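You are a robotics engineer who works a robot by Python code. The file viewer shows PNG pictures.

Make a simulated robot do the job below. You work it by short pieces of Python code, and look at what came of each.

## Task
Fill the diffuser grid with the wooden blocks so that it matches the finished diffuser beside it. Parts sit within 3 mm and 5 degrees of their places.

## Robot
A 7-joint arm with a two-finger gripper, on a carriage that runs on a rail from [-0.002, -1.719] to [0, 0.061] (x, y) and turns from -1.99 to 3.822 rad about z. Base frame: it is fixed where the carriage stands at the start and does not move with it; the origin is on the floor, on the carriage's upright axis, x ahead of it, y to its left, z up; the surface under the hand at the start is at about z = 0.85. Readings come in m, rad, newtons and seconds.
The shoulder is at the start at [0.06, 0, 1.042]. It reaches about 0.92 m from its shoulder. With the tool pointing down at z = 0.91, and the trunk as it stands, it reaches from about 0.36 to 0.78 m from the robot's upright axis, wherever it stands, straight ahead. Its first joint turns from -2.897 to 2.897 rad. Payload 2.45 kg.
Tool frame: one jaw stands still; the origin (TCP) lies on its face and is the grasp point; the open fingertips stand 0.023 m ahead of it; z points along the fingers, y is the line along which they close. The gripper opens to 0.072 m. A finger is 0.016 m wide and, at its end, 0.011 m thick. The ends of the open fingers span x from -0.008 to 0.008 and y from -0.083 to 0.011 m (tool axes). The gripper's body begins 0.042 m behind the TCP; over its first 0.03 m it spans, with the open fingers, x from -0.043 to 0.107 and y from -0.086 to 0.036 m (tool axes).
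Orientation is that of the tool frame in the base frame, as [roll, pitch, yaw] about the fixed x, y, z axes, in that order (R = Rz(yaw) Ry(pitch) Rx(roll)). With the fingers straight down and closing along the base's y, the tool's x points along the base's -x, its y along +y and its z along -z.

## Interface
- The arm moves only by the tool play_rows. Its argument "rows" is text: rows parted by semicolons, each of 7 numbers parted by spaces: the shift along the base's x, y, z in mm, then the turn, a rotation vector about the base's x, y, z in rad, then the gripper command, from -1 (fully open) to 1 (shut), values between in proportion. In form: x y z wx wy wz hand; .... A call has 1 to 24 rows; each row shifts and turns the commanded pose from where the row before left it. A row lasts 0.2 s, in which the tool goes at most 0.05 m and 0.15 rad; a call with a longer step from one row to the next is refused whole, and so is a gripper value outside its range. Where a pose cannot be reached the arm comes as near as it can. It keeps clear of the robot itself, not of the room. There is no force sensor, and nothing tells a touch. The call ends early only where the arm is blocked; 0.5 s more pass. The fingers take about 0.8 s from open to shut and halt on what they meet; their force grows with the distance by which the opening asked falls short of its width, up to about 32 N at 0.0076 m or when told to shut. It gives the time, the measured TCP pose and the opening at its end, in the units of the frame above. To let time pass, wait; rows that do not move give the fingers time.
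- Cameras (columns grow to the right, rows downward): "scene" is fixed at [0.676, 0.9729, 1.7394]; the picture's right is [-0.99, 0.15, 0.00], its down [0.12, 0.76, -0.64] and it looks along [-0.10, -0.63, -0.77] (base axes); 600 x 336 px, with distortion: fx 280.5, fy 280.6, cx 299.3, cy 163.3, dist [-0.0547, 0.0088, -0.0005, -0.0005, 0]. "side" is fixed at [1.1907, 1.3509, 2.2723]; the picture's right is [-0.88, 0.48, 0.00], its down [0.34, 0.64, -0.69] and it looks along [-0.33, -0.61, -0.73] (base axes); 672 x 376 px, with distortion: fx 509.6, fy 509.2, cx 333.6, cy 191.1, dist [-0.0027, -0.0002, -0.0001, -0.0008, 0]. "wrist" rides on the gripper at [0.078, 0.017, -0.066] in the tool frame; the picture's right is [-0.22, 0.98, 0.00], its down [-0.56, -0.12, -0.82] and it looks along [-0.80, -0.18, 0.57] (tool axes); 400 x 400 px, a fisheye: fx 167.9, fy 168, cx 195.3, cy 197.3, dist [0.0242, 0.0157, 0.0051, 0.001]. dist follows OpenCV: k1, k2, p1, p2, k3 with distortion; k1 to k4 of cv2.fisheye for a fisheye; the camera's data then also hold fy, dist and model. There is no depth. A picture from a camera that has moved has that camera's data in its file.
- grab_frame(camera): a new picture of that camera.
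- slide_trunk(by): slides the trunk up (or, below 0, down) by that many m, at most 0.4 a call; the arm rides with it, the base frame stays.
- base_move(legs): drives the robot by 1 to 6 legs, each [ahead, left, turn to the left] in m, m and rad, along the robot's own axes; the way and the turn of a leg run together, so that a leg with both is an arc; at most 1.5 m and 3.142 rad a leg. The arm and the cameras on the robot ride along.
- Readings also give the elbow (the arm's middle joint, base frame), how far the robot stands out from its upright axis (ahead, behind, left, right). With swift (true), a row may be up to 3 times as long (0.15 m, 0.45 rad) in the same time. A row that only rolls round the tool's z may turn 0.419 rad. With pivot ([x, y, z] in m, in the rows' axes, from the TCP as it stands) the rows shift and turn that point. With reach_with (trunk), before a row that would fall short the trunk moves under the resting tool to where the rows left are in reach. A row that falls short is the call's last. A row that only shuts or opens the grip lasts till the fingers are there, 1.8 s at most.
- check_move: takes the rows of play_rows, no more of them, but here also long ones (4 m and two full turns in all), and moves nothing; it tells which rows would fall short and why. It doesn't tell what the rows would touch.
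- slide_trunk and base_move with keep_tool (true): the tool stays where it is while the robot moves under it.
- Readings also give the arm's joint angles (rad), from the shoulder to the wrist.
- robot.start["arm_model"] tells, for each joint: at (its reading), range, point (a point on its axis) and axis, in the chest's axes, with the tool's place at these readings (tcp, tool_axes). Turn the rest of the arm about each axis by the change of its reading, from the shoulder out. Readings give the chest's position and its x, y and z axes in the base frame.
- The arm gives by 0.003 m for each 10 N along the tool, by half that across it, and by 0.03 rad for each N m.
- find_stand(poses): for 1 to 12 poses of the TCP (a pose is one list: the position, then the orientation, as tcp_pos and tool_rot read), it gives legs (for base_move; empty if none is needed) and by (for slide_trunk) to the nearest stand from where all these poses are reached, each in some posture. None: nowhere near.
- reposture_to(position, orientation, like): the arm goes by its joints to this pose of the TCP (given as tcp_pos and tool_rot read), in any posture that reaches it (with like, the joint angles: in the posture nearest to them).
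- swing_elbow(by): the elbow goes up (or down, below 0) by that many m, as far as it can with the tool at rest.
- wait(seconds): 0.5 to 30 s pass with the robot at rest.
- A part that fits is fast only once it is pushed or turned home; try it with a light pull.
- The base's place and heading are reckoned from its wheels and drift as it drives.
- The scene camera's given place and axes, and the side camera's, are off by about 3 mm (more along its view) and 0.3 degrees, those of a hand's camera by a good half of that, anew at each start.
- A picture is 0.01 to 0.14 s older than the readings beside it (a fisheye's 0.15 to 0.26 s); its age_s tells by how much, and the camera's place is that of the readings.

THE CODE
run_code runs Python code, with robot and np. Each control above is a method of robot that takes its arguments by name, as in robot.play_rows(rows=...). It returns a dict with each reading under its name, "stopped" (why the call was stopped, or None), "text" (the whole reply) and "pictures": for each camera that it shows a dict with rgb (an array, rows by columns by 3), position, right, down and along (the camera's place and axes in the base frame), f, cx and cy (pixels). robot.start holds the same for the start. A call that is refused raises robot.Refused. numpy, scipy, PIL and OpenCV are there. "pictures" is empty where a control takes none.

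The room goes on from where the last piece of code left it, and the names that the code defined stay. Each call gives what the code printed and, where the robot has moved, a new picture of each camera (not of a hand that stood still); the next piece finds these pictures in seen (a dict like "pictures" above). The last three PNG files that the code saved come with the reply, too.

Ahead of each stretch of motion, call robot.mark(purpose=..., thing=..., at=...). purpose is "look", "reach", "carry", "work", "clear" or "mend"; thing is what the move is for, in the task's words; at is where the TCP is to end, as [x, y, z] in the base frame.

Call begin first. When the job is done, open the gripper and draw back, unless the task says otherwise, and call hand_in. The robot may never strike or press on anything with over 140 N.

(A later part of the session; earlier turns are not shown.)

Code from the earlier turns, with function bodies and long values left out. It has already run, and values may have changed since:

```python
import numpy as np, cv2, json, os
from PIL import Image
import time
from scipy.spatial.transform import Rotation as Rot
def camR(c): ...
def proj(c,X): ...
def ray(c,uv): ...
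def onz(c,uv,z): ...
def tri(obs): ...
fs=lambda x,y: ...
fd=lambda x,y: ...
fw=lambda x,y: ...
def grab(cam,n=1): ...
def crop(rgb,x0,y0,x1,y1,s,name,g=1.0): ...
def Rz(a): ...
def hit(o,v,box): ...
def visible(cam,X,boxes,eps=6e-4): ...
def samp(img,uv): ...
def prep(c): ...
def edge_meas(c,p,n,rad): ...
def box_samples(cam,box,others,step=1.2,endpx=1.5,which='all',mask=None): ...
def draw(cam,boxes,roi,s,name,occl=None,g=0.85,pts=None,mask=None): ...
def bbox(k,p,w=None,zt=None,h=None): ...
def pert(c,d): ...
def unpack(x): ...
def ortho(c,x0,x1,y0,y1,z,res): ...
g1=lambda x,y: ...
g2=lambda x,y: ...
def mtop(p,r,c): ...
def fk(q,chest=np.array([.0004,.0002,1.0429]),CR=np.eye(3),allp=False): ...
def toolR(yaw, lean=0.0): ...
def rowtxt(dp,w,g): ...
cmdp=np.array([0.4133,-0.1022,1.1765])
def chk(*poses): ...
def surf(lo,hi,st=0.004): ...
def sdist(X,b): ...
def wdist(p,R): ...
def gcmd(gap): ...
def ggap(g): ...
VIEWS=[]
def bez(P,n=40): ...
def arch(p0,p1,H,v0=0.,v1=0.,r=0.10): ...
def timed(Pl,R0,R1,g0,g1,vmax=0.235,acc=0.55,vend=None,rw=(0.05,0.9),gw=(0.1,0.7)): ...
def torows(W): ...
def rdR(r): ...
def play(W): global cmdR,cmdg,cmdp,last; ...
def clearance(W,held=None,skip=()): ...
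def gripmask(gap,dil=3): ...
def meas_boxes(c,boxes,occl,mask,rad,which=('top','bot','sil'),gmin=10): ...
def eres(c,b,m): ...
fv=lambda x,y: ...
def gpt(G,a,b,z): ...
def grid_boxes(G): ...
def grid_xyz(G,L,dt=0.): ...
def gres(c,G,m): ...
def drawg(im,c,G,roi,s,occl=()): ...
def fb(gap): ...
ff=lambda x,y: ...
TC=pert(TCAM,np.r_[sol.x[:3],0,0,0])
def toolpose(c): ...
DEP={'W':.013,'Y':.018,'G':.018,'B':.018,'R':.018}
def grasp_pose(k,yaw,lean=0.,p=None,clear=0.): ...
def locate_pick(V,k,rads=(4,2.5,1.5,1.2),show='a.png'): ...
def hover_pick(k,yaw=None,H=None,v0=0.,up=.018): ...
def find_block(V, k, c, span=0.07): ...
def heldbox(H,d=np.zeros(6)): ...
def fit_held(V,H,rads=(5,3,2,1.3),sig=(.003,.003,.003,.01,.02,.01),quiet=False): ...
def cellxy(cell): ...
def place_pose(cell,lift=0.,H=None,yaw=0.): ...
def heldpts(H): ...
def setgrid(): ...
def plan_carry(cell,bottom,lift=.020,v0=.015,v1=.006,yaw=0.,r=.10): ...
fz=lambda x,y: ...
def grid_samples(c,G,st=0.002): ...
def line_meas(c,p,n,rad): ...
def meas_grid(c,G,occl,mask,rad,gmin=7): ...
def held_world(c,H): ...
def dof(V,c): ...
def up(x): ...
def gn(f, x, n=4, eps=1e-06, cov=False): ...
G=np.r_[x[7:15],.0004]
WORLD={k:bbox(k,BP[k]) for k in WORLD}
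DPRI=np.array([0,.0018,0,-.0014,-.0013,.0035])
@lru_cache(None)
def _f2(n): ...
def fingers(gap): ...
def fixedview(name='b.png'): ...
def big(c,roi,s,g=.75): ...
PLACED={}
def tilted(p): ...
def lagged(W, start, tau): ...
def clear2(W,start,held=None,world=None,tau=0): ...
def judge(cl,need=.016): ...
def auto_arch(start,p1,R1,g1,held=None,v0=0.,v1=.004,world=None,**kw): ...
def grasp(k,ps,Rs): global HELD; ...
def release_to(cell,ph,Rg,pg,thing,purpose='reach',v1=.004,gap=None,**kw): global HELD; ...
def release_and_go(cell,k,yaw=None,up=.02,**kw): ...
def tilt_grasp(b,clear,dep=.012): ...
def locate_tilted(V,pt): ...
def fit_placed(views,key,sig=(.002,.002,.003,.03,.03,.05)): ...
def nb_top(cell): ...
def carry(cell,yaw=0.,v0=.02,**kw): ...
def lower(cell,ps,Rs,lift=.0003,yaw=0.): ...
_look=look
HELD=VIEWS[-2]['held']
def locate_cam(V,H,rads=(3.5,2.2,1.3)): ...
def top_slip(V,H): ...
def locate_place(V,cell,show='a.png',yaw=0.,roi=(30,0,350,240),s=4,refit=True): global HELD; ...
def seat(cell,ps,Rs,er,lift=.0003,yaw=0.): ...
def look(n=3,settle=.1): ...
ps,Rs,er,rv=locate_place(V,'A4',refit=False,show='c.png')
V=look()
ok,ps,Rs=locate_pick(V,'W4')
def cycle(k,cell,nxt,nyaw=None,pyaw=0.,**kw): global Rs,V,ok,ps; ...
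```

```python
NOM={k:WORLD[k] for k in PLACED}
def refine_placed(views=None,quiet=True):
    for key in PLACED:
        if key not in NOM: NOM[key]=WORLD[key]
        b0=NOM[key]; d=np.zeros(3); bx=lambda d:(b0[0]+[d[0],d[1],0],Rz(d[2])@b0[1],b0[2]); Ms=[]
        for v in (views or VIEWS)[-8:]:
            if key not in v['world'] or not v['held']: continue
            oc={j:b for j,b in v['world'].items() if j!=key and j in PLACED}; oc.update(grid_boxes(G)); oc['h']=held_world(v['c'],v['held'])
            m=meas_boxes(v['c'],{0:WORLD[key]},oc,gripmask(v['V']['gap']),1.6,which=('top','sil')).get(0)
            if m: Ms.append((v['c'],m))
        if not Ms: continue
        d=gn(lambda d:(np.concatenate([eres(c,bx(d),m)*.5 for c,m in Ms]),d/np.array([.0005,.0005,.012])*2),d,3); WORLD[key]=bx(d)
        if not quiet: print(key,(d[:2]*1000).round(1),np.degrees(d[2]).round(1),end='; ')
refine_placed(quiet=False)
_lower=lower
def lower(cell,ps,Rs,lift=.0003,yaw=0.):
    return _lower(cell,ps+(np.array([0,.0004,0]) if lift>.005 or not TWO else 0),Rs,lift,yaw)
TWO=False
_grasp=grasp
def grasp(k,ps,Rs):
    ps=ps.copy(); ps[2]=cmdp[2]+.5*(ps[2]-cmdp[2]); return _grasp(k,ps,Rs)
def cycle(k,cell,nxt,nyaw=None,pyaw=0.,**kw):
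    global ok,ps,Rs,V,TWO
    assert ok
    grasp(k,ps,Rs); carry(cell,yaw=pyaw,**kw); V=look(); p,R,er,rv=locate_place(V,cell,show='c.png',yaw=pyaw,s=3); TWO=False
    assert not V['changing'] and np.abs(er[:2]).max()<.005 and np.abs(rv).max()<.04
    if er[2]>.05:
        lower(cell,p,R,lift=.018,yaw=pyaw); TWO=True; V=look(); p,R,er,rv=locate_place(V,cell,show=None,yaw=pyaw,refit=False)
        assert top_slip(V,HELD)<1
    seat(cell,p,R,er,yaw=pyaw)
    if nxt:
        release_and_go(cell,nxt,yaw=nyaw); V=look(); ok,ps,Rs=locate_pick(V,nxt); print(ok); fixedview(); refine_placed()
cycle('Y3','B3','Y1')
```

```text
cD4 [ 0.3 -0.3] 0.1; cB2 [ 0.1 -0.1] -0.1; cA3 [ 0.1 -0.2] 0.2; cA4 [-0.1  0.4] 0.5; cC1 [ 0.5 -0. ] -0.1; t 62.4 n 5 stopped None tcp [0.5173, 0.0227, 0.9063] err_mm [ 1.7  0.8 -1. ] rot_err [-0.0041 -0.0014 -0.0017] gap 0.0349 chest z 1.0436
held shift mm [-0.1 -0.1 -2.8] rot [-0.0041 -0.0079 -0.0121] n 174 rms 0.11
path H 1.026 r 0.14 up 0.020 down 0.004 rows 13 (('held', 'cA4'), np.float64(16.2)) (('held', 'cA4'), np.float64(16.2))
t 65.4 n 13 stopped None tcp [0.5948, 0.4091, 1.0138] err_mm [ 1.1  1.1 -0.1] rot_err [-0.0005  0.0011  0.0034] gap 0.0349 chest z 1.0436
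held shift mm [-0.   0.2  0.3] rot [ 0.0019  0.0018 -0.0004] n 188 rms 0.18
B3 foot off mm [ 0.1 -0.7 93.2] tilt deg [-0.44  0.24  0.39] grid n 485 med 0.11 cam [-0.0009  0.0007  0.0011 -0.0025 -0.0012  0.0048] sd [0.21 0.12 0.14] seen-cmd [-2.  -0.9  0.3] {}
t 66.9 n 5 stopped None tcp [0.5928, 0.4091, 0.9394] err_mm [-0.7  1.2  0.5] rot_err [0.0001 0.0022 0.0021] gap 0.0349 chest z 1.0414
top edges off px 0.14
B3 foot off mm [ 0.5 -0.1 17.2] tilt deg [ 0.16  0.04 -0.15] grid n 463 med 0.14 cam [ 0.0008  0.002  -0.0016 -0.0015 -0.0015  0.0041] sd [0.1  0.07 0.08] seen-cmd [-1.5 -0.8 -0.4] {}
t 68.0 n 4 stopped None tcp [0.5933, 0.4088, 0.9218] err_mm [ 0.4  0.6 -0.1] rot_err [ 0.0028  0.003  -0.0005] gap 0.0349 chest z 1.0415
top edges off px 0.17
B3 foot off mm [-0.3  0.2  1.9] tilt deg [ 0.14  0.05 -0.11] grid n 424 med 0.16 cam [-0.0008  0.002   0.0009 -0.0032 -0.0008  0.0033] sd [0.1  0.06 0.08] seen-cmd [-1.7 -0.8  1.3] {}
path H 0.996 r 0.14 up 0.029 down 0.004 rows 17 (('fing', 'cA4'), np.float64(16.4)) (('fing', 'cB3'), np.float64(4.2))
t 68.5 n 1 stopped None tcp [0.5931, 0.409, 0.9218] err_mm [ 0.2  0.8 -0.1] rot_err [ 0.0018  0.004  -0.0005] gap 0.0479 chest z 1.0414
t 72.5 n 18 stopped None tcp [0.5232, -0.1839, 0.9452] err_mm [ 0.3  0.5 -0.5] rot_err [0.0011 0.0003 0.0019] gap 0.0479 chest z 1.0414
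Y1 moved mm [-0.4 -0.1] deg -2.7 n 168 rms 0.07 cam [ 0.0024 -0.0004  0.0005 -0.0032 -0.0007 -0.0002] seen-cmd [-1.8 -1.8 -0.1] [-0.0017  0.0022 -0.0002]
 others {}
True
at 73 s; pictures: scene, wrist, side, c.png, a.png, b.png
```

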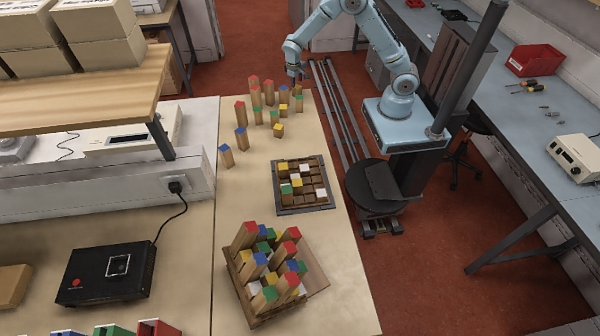

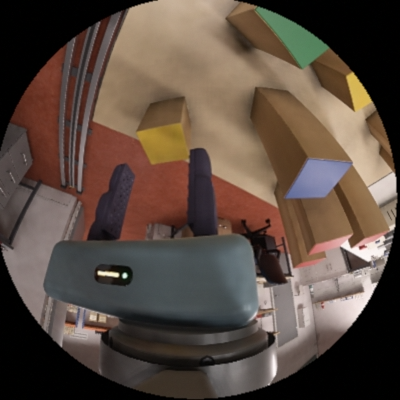

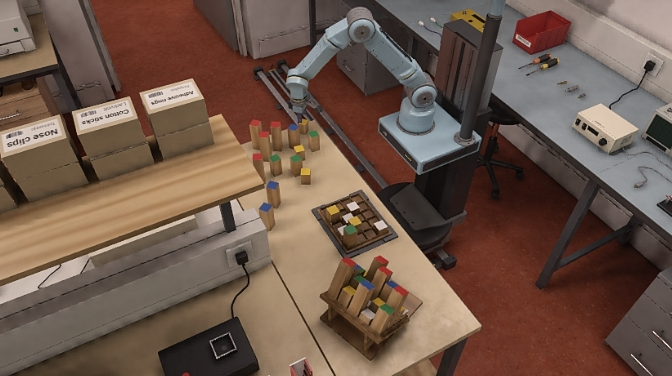

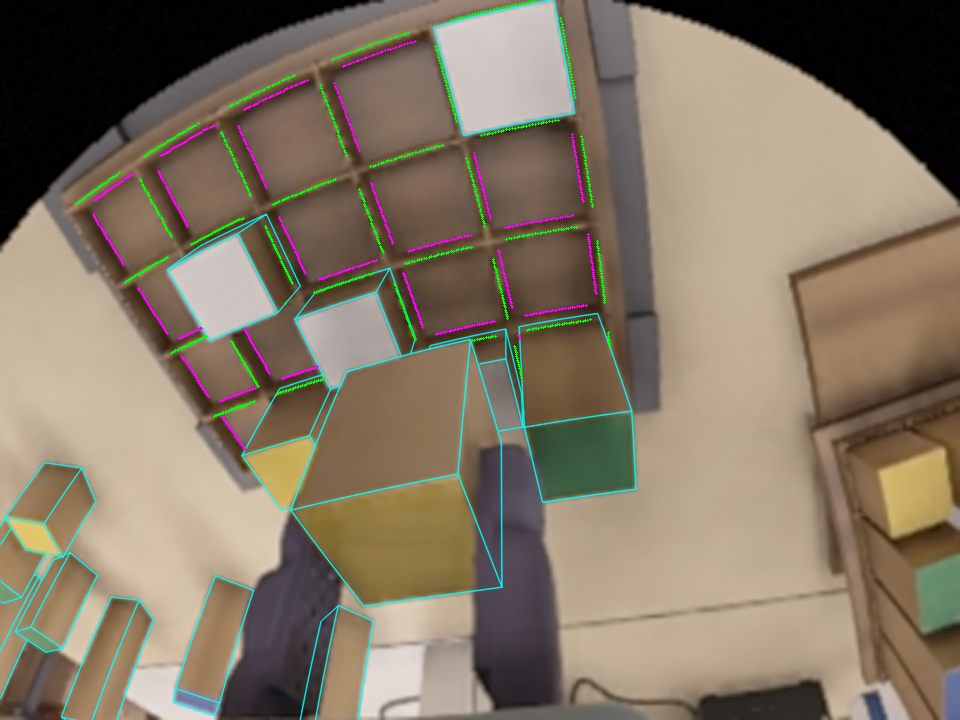

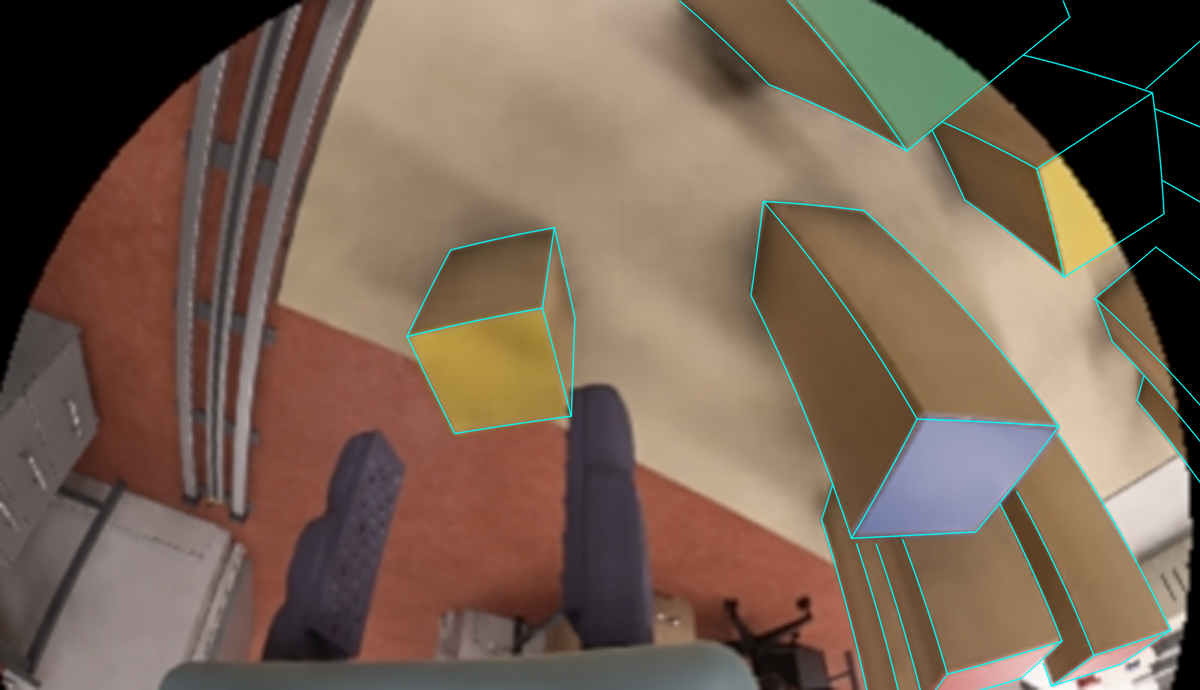

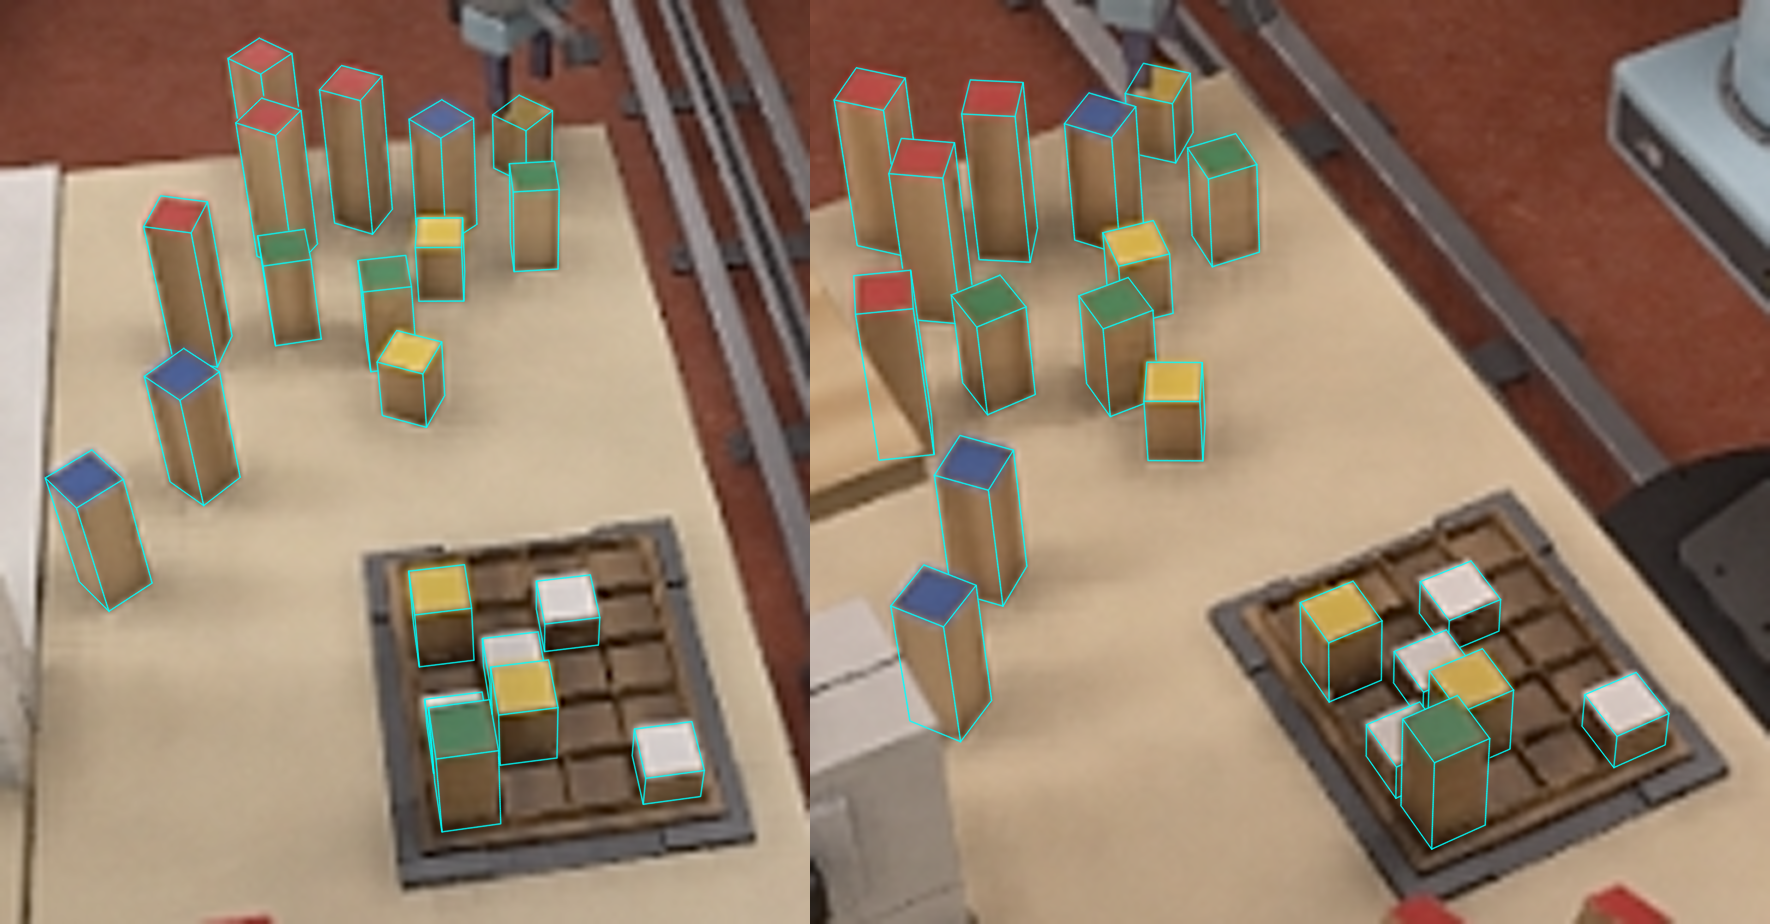

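```python
cycle('Y1','C4','G3')
```

```text
t 74.1 n 5 stopped None tcp [0.5195, -0.1867, 0.9087] err_mm [ 0.2  0.4 -0.3] rot_err [-0.002   0.0027 -0.0015] gap 0.0350 chest z 1.0413
held shift mm [ 0.1 -0.  -0.7] rot [-0.0011 -0.0058 -0.0022] n 165 rms 0.10
path H 1.023 r 0.14 up 0.020 down 0.004 rows 18 (('held', 'cB3'), np.float64(16.1)) (('held', 'cB3'), np.float64(16.1))
t 78.2 n 18 stopped None tcp [0.5542, 0.4504, 0.9899] err_mm [ 1.6  1.5 -1. ] rot_err [ 0.0067  0.0022 -0.0046] gap 0.0350 chest z 1.0418
held shift mm [0.1 0.1 0.2] rot [-0.0021 -0.0043 -0.    ] n 208 rms 0.19
C4 foot off mm [ 2.   1.  67.3] tilt deg [ 0.25 -0.1  -0.08] grid n 361 med 0.09 cam [-0.      0.0023 -0.0007 -0.0025 -0.001   0.0044] sd [0.19 0.12 0.2 ] seen-cmd [ 0.   0.3 -0.4] {}
t 79.4 n 4 stopped None tcp [0.5513, 0.4489, 0.9416] err_mm [0.6 1.2 0. ] rot_err [0.0018 0.0045 0.0024] gap 0.0350 chest z 1.0418
top edges off px 0.23
C4 foot off mm [-0.4 -1.9 18.3] tilt deg [-0.18  0.04  0.43] grid n 350 med 0.09 cam [-0.0003  0.0021 -0.0009 -0.0013 -0.0003  0.0043] sd [0.13 0.08 0.14] seen-cmd [-0.5 -1.  -0.2] {}
t 80.5 n 4 stopped None tcp [0.5511, 0.4502, 0.9239] err_mm [-0.1  0.8  0.3] rot_err [-0.0014  0.0023  0.0016] gap 0.0350 chest z 1.0418
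top edges off px 0.25
C4 foot off mm [-0.5  0.1  0.8] tilt deg [-0.22 -0.06 -0.02] grid n 338 med 0.14 cam [ 0.0009  0.0033 -0.0005 -0.0034 -0.0002  0.0046] sd [0.11 0.07 0.13] seen-cmd [-1.1 -0.6  0.3] {}
path H 0.983 r 0.14 up 0.029 down 0.004 rows 12 (('fing', 'cC4'), np.float64(4.4)) (('fing', 'cC4'), np.float64(4.4))
t 81.1 n 1 stopped None tcp [0.5511, 0.4503, 0.9239] err_mm [-0.1  0.9  0.3] rot_err [-0.0014  0.0023  0.0016] gap 0.0479 chest z 1.0418
t 84.2 n 13 stopped None tcp [0.6388, 0.038, 0.9699] err_mm [-1.5  0.3 -0.9] rot_err [ 0.0006 -0.002  -0.0007] gap 0.0479 chest z 1.0424
G3 moved mm [ 0.4 -0.1] deg -0.3 n 172 rms 0.09 cam [ 0.0001  0.0011 -0.0012  0.0005  0.0001  0.0039] seen-cmd [-0.9 -2.2 -0.9] [-0.0001 -0.0012  0.0015]
 others {}
True
at 84 s; pictures: scene, wrist, side, c.png, a.png, b.png
```

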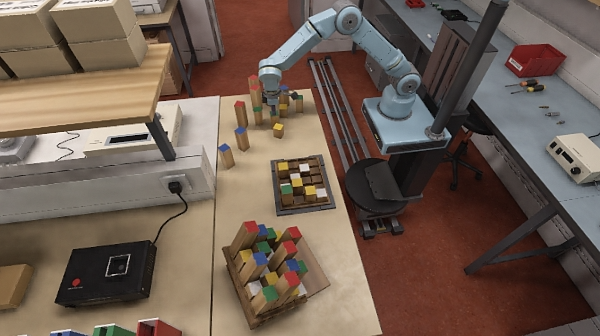

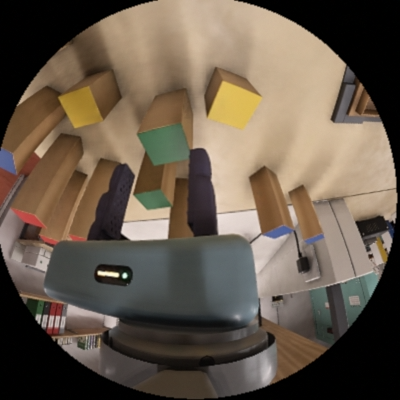

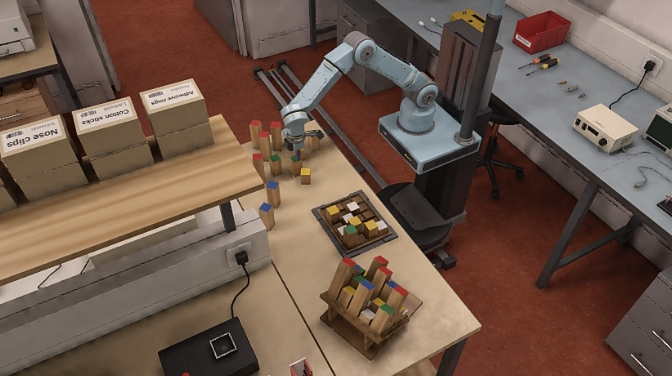

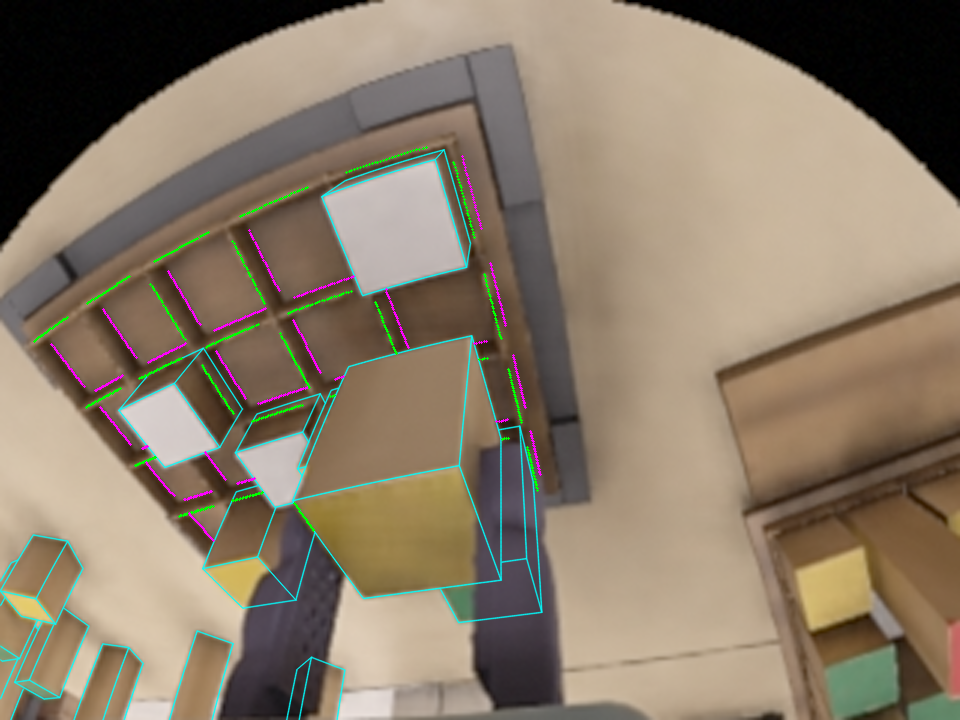

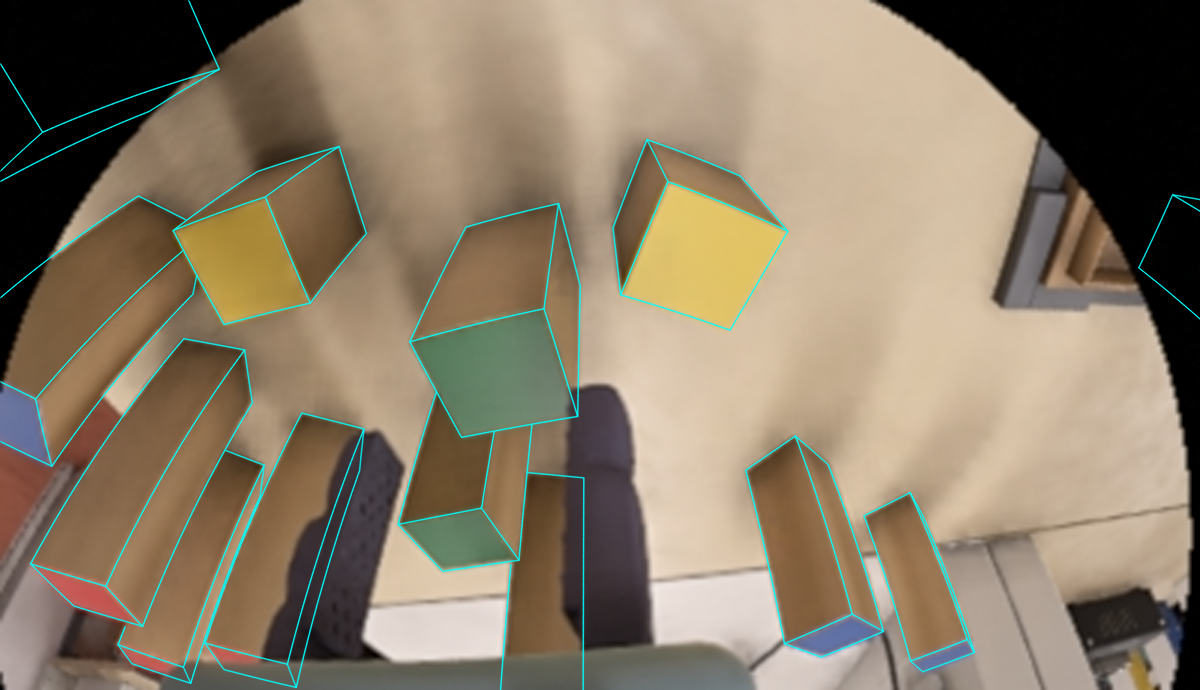

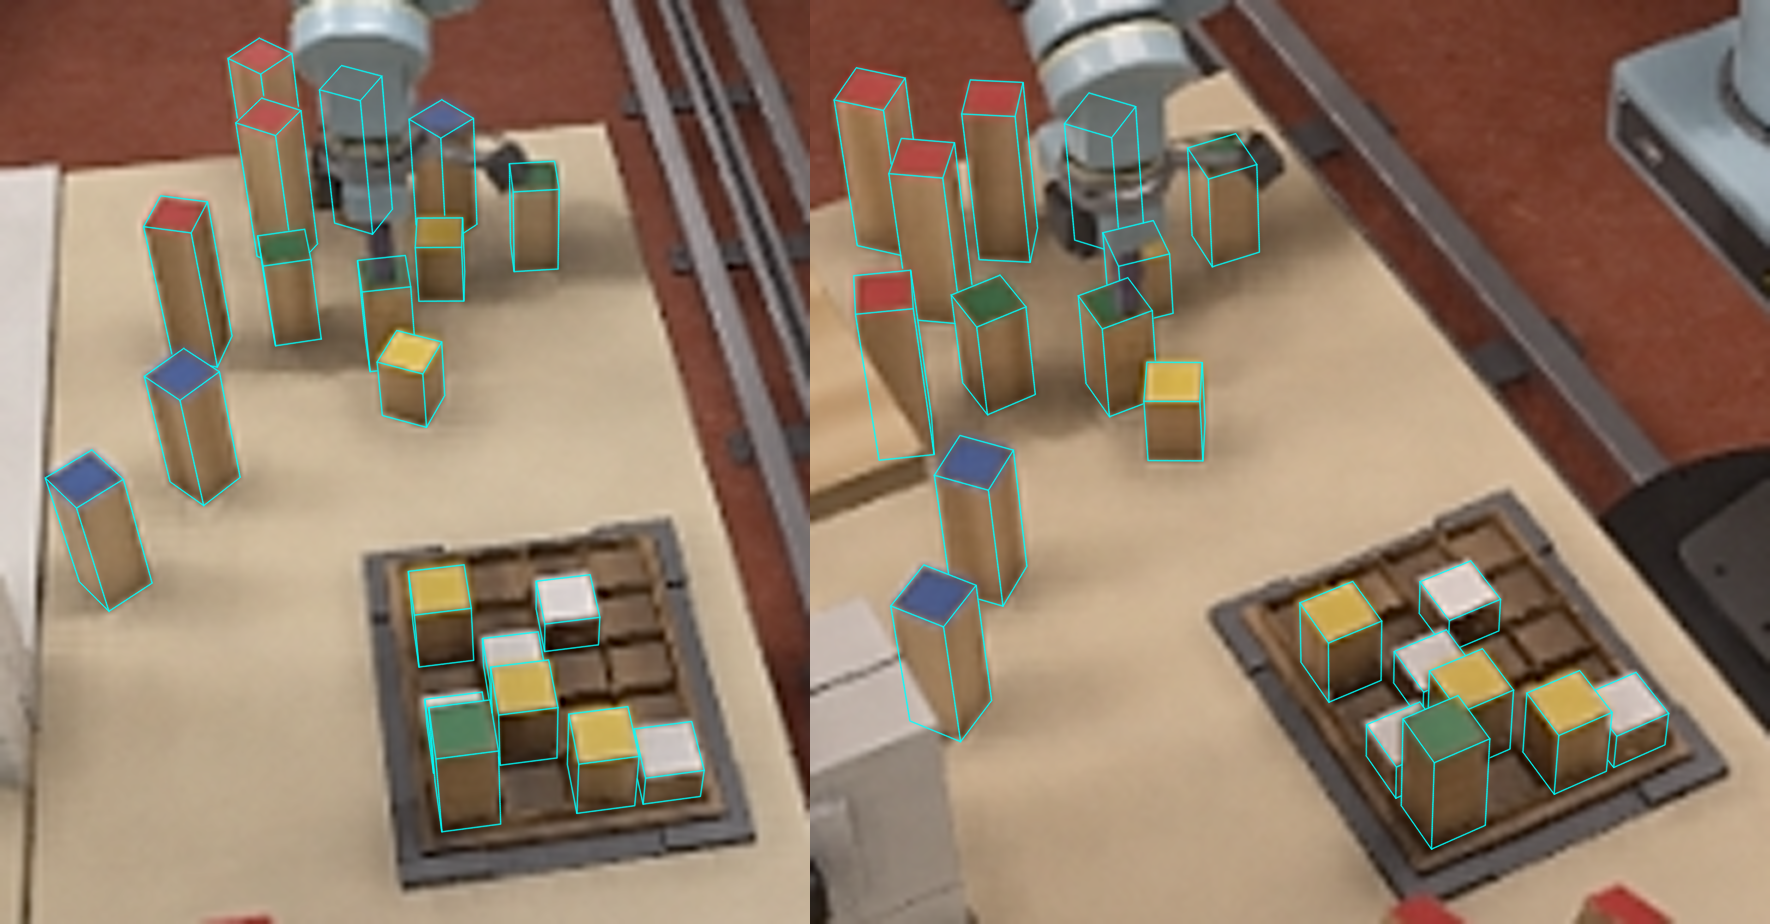

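```python
TYP=np.array([-.0018,-.0006,.0002])
def lower(cell,ps,Rs,lift=.0003,yaw=0.):
    w=.5 if lift>.005 else (.85 if TWO else .7)
    pe=cmdp+w*(ps-cmdp)+(1-w)*TYP
    return _lower(cell,pe,Rs,lift,yaw)
cycle('G3','B1','Y4')
```

```text
t 85.7 n 5 stopped None tcp [0.6418, 0.0353, 0.9336] err_mm [ 2.2  0.7 -0.9] rot_err [ 0.0015 -0.0042 -0.0044] gap 0.0347 chest z 1.0424
held shift mm [ 0.3 -0.4 -0.3] rot [-0.0008  0.0045 -0.001 ] n 195 rms 0.06
path H 1.038 r 0.08 up 0.087 down 0.009 rows 11 (('held', 'Y4'), np.float64(16.2)) (('held', 'Y4'), np.float64(15.7))
t 88.4 n 11 stopped None tcp [0.5928, 0.3263, 1.0151] err_mm [-0.6  0.2 -1.3] rot_err [0.0023 0.0015 0.0034] gap 0.0347 chest z 1.0411
held shift mm [-0.   0.1  0.3] rot [-0.0026  0.0049  0.0008] n 205 rms 0.13
B1 foot off mm [ 0.7  0.4 67.1] tilt deg [0.04 0.49 0.34] grid n 445 med 0.11 cam [ 0.0008  0.0028 -0.0002 -0.0006  0.0009  0.0031] sd [0.18 0.12 0.1 ] seen-cmd [-1.2 -0.1 -0.5] {}
t 89.5 n 4 stopped None tcp [0.5935, 0.3263, 0.9664] err_mm [ 1.1  0.3 -0.5] rot_err [0.0008 0.0021 0.0012] gap 0.0347 chest z 1.0411
top edges off px 0.12
B1 foot off mm [ 0.3 -0.4 18.2] tilt deg [ 0.   -0.01 -0.15] grid n 419 med 0.11 cam [ 0.0004  0.0025  0.0012 -0.0014 -0.      0.0036] sd [0.12 0.08 0.07] seen-cmd [-1.2 -0.7  0. ] {}
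t 90.7 n 4 stopped None tcp [0.5918, 0.3268, 0.9491] err_mm [-0.4  0.4  0.1] rot_err [ 0.0008  0.0018 -0.0014] gap 0.0347 chest z 1.0411
top edges off px 0.10
B1 foot off mm [0.  0.  0.6] tilt deg [ 0.04 -0.02 -0.15] grid n 397 med 0.09 cam [ 0.0006  0.0029  0.0004 -0.0013  0.0002  0.0048] sd [0.11 0.07 0.07] seen-cmd [-1.2 -0.8  0.4] {}
path H 0.993 r 0.14 up 0.029 down 0.004 rows 9 (('fing', 'cB1'), np.float64(4.6)) (('fing', 'cB1'), np.float64(4.6))
t 91.2 n 1 stopped None tcp [0.5922, 0.3273, 0.9482] err_mm [-0.   0.9 -0.8] rot_err [ 0.0008  0.0018 -0.0014] gap 0.0479 chest z 1.0410
t 93.7 n 10 stopped None tcp [0.6415, 0.0937, 0.9454] err_mm [ 0.8 -0.1 -0.3] rot_err [0.0046 0.0009 0.0042] gap 0.0479 chest z 1.0420
Y4 moved mm [ 0.1 -0.1] deg -0.1 n 183 rms 0.06 cam [ 0.0029 -0.0004 -0.0012 -0.0004 -0.0004  0.0025] seen-cmd [ 0.1 -2.4 -0.4] [0.002  0.0035 0.0051]
 others {}
True
at 94 s; pictures: scene, wrist, side, c.png, a.png, b.png
```

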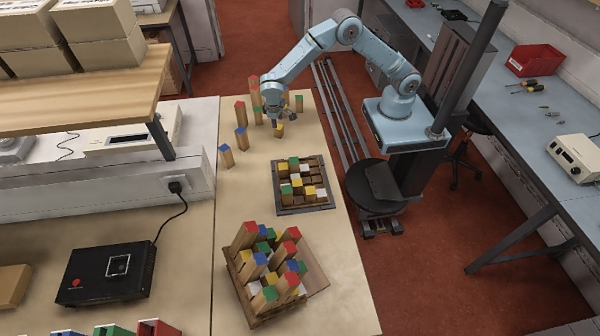

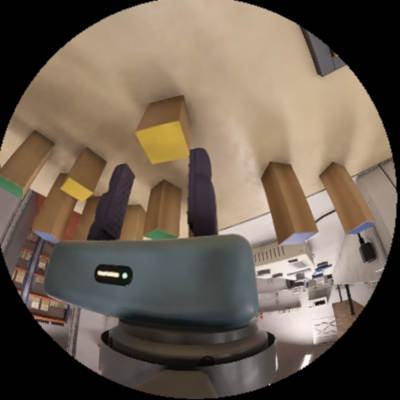

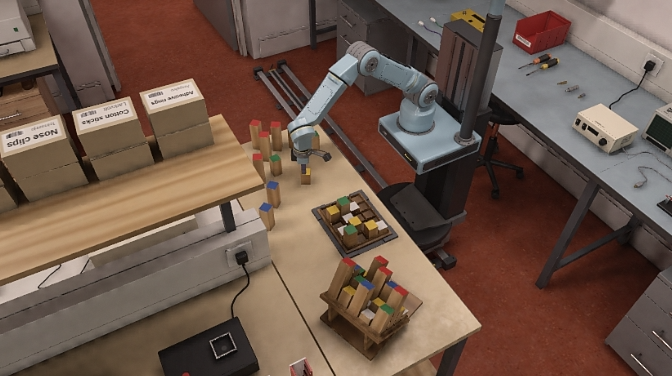

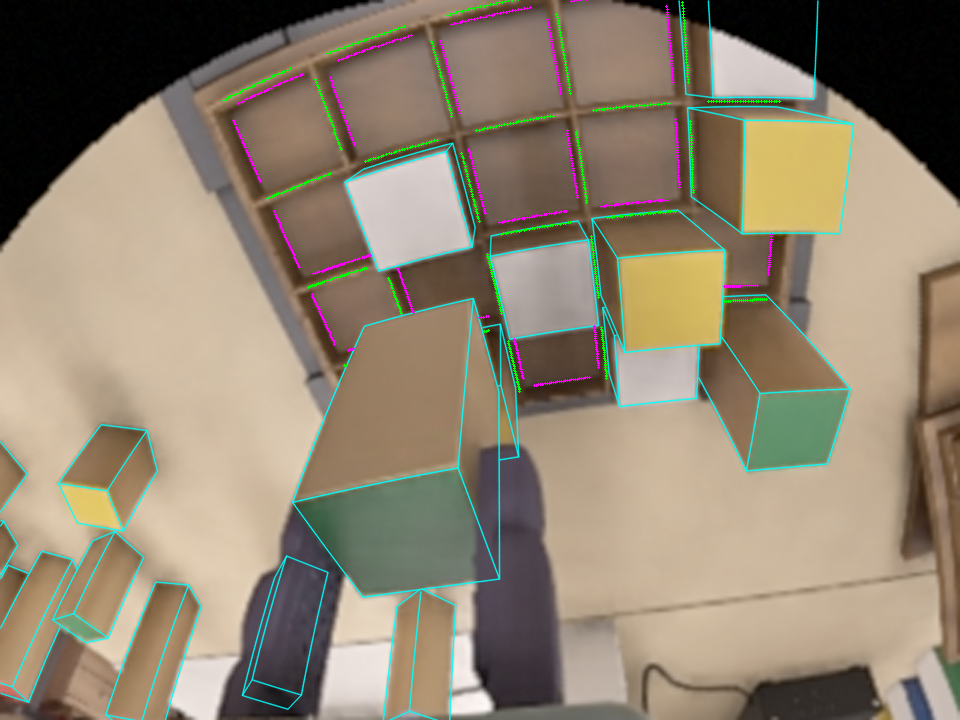

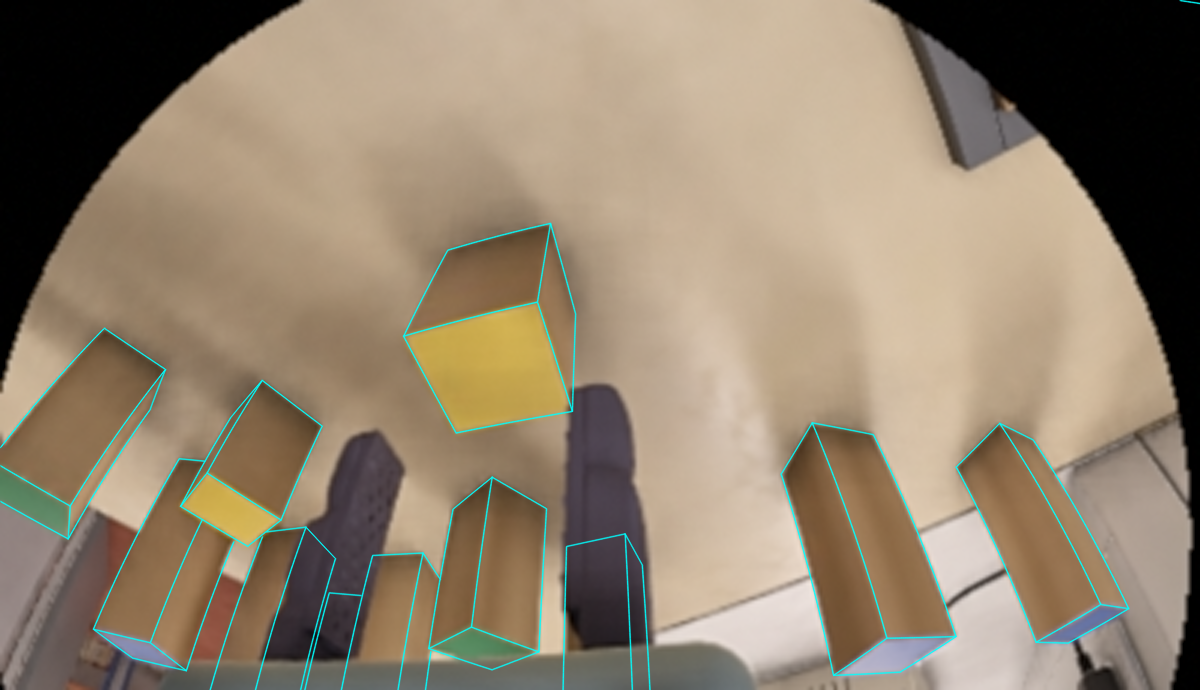

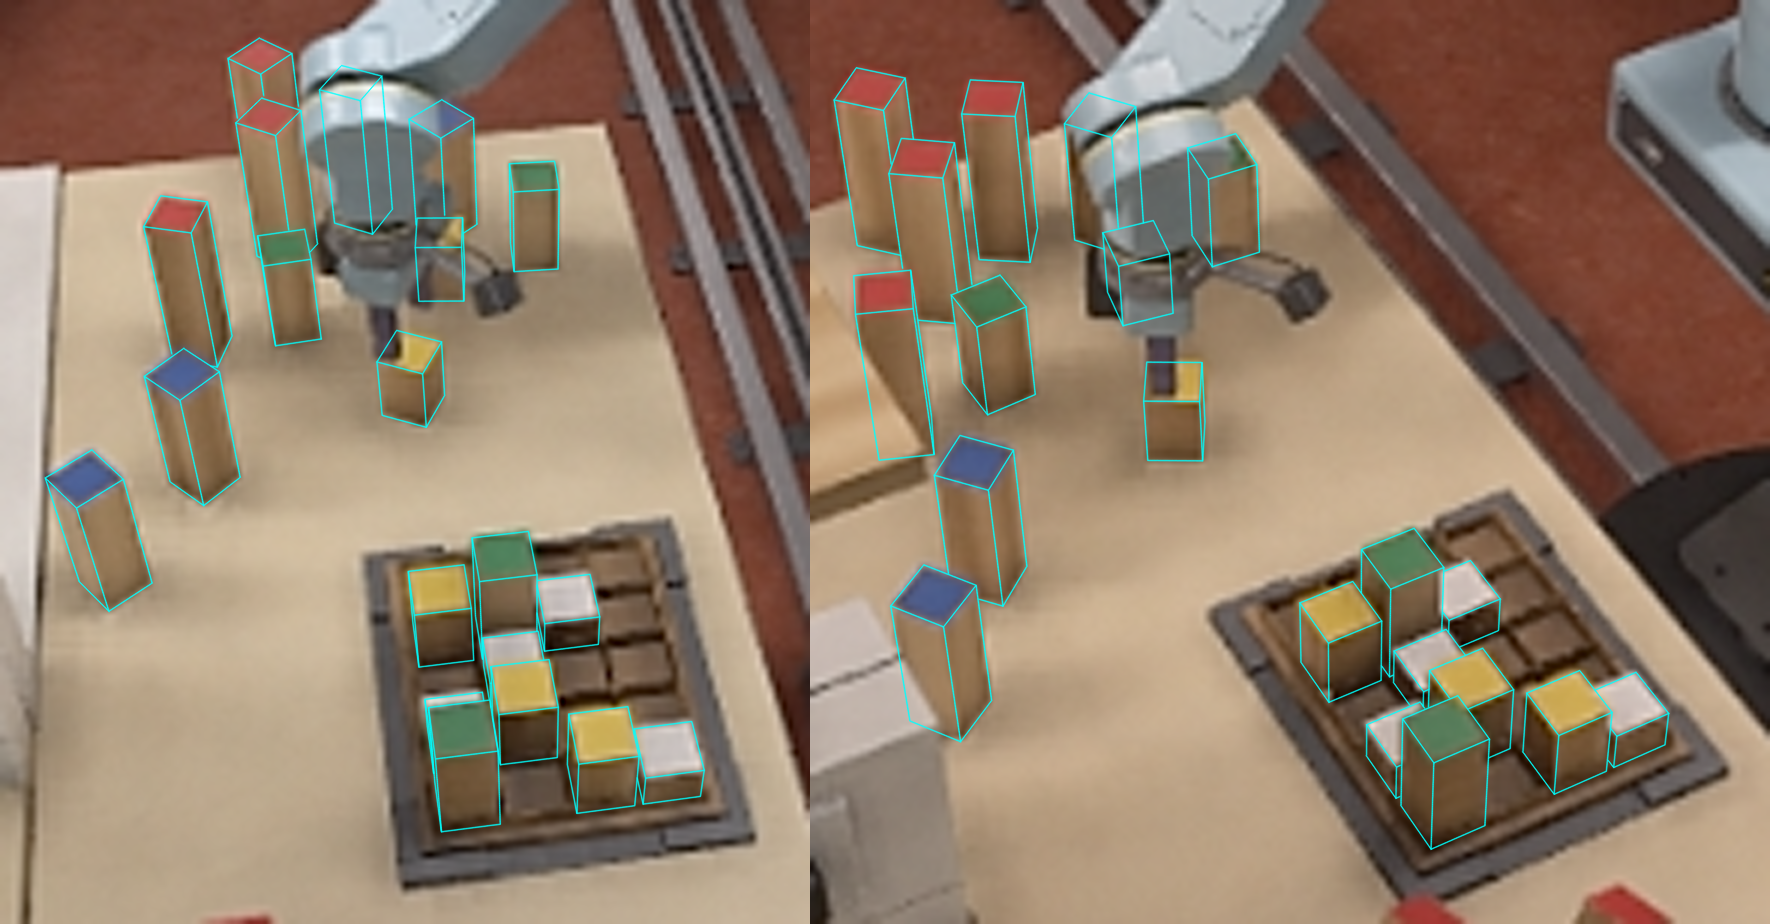

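```python
cycle('Y4','D2','B1',nyaw=-52)
```

```text
t 95.5 n 5 stopped None tcp [0.6377, 0.0908, 0.908] err_mm [ 1.4 -0.6 -1.2] rot_err [ 0.0014 -0.0008 -0.0001] gap 0.0347 chest z 1.0420
held shift mm [ 0.1  0.  -0.4] rot [-0.001  -0.0065  0.0006] n 169 rms 0.09
path H 1.028 r 0.14 up 0.020 down 0.004 rows 11 (('held', 'cC1'), np.float64(16.5)) (('held', 'cC1'), np.float64(16.4))
t 98.2 n 11 stopped None tcp [0.5108, 0.3676, 0.9662] err_mm [-0.7  0.8  0. ] rot_err [-0.0006 -0.0025  0.0009] gap 0.0347 chest z 1.0424
held shift mm [ 0.3  0.1 -0.1] rot [-0.0017 -0.0016 -0.0002] n 198 rms 0.10
D2 foot off mm [ 0.3 -0.8 42.5] tilt deg [-0.11 -0.18  0.2 ] grid n 396 med 0.17 cam [ 0.0008  0.002  -0.0011 -0.002  -0.0003  0.003 ] sd [0.15 0.12 0.15] seen-cmd [-1.8 -1.1 -0.5] {}
t 99.6 n 6 stopped None tcp [0.5115, 0.3672, 0.9251] err_mm [ 0.  -0.1  1.3] rot_err [-0.0026 -0.0056  0.0043] gap 0.0347 chest z 1.0424
top edges off px 0.16
D2 foot off mm [0.2 0.1 0.7] tilt deg [-0.14 -0.12  0.24] grid n 332 med 0.15 cam [ 0.0003  0.0024 -0.0002 -0.0024  0.0006  0.0042] sd [0.1  0.09 0.12] seen-cmd [-1.8 -0.7  0. ] {}
path H 1.008 r 0.14 up 0.029 down 0.004 rows 14 (('fing', 'cD2'), np.float64(4.5)) (('fing', 'cD2'), np.float64(4.5))
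t 100.2 n 1 stopped None tcp [0.5111, 0.3672, 0.9231] err_mm [-0.4 -0.1 -0.7] rot_err [-0.0036 -0.0026  0.0053] gap 0.0482 chest z 1.0423
t 103.7 n 15 stopped None tcp [0.5989, -0.1181, 0.9956] err_mm [ 0.2  0.2 -0.3] rot_err [0.0012 0.0001 0.0063] gap 0.0482 chest z 1.0423
B1 moved mm [-0.  -0.1] deg -1.9 n 208 rms 0.19 cam [ 0.0026 -0.0008 -0.0003 -0.002   0.0004  0.002 ] seen-cmd [-0.3 -0.3 -0.3] [0.0012 0.0018 0.0073]
 others {}
True
at 104 s; pictures: scene, wrist, side, c.png, a.png, b.png
```

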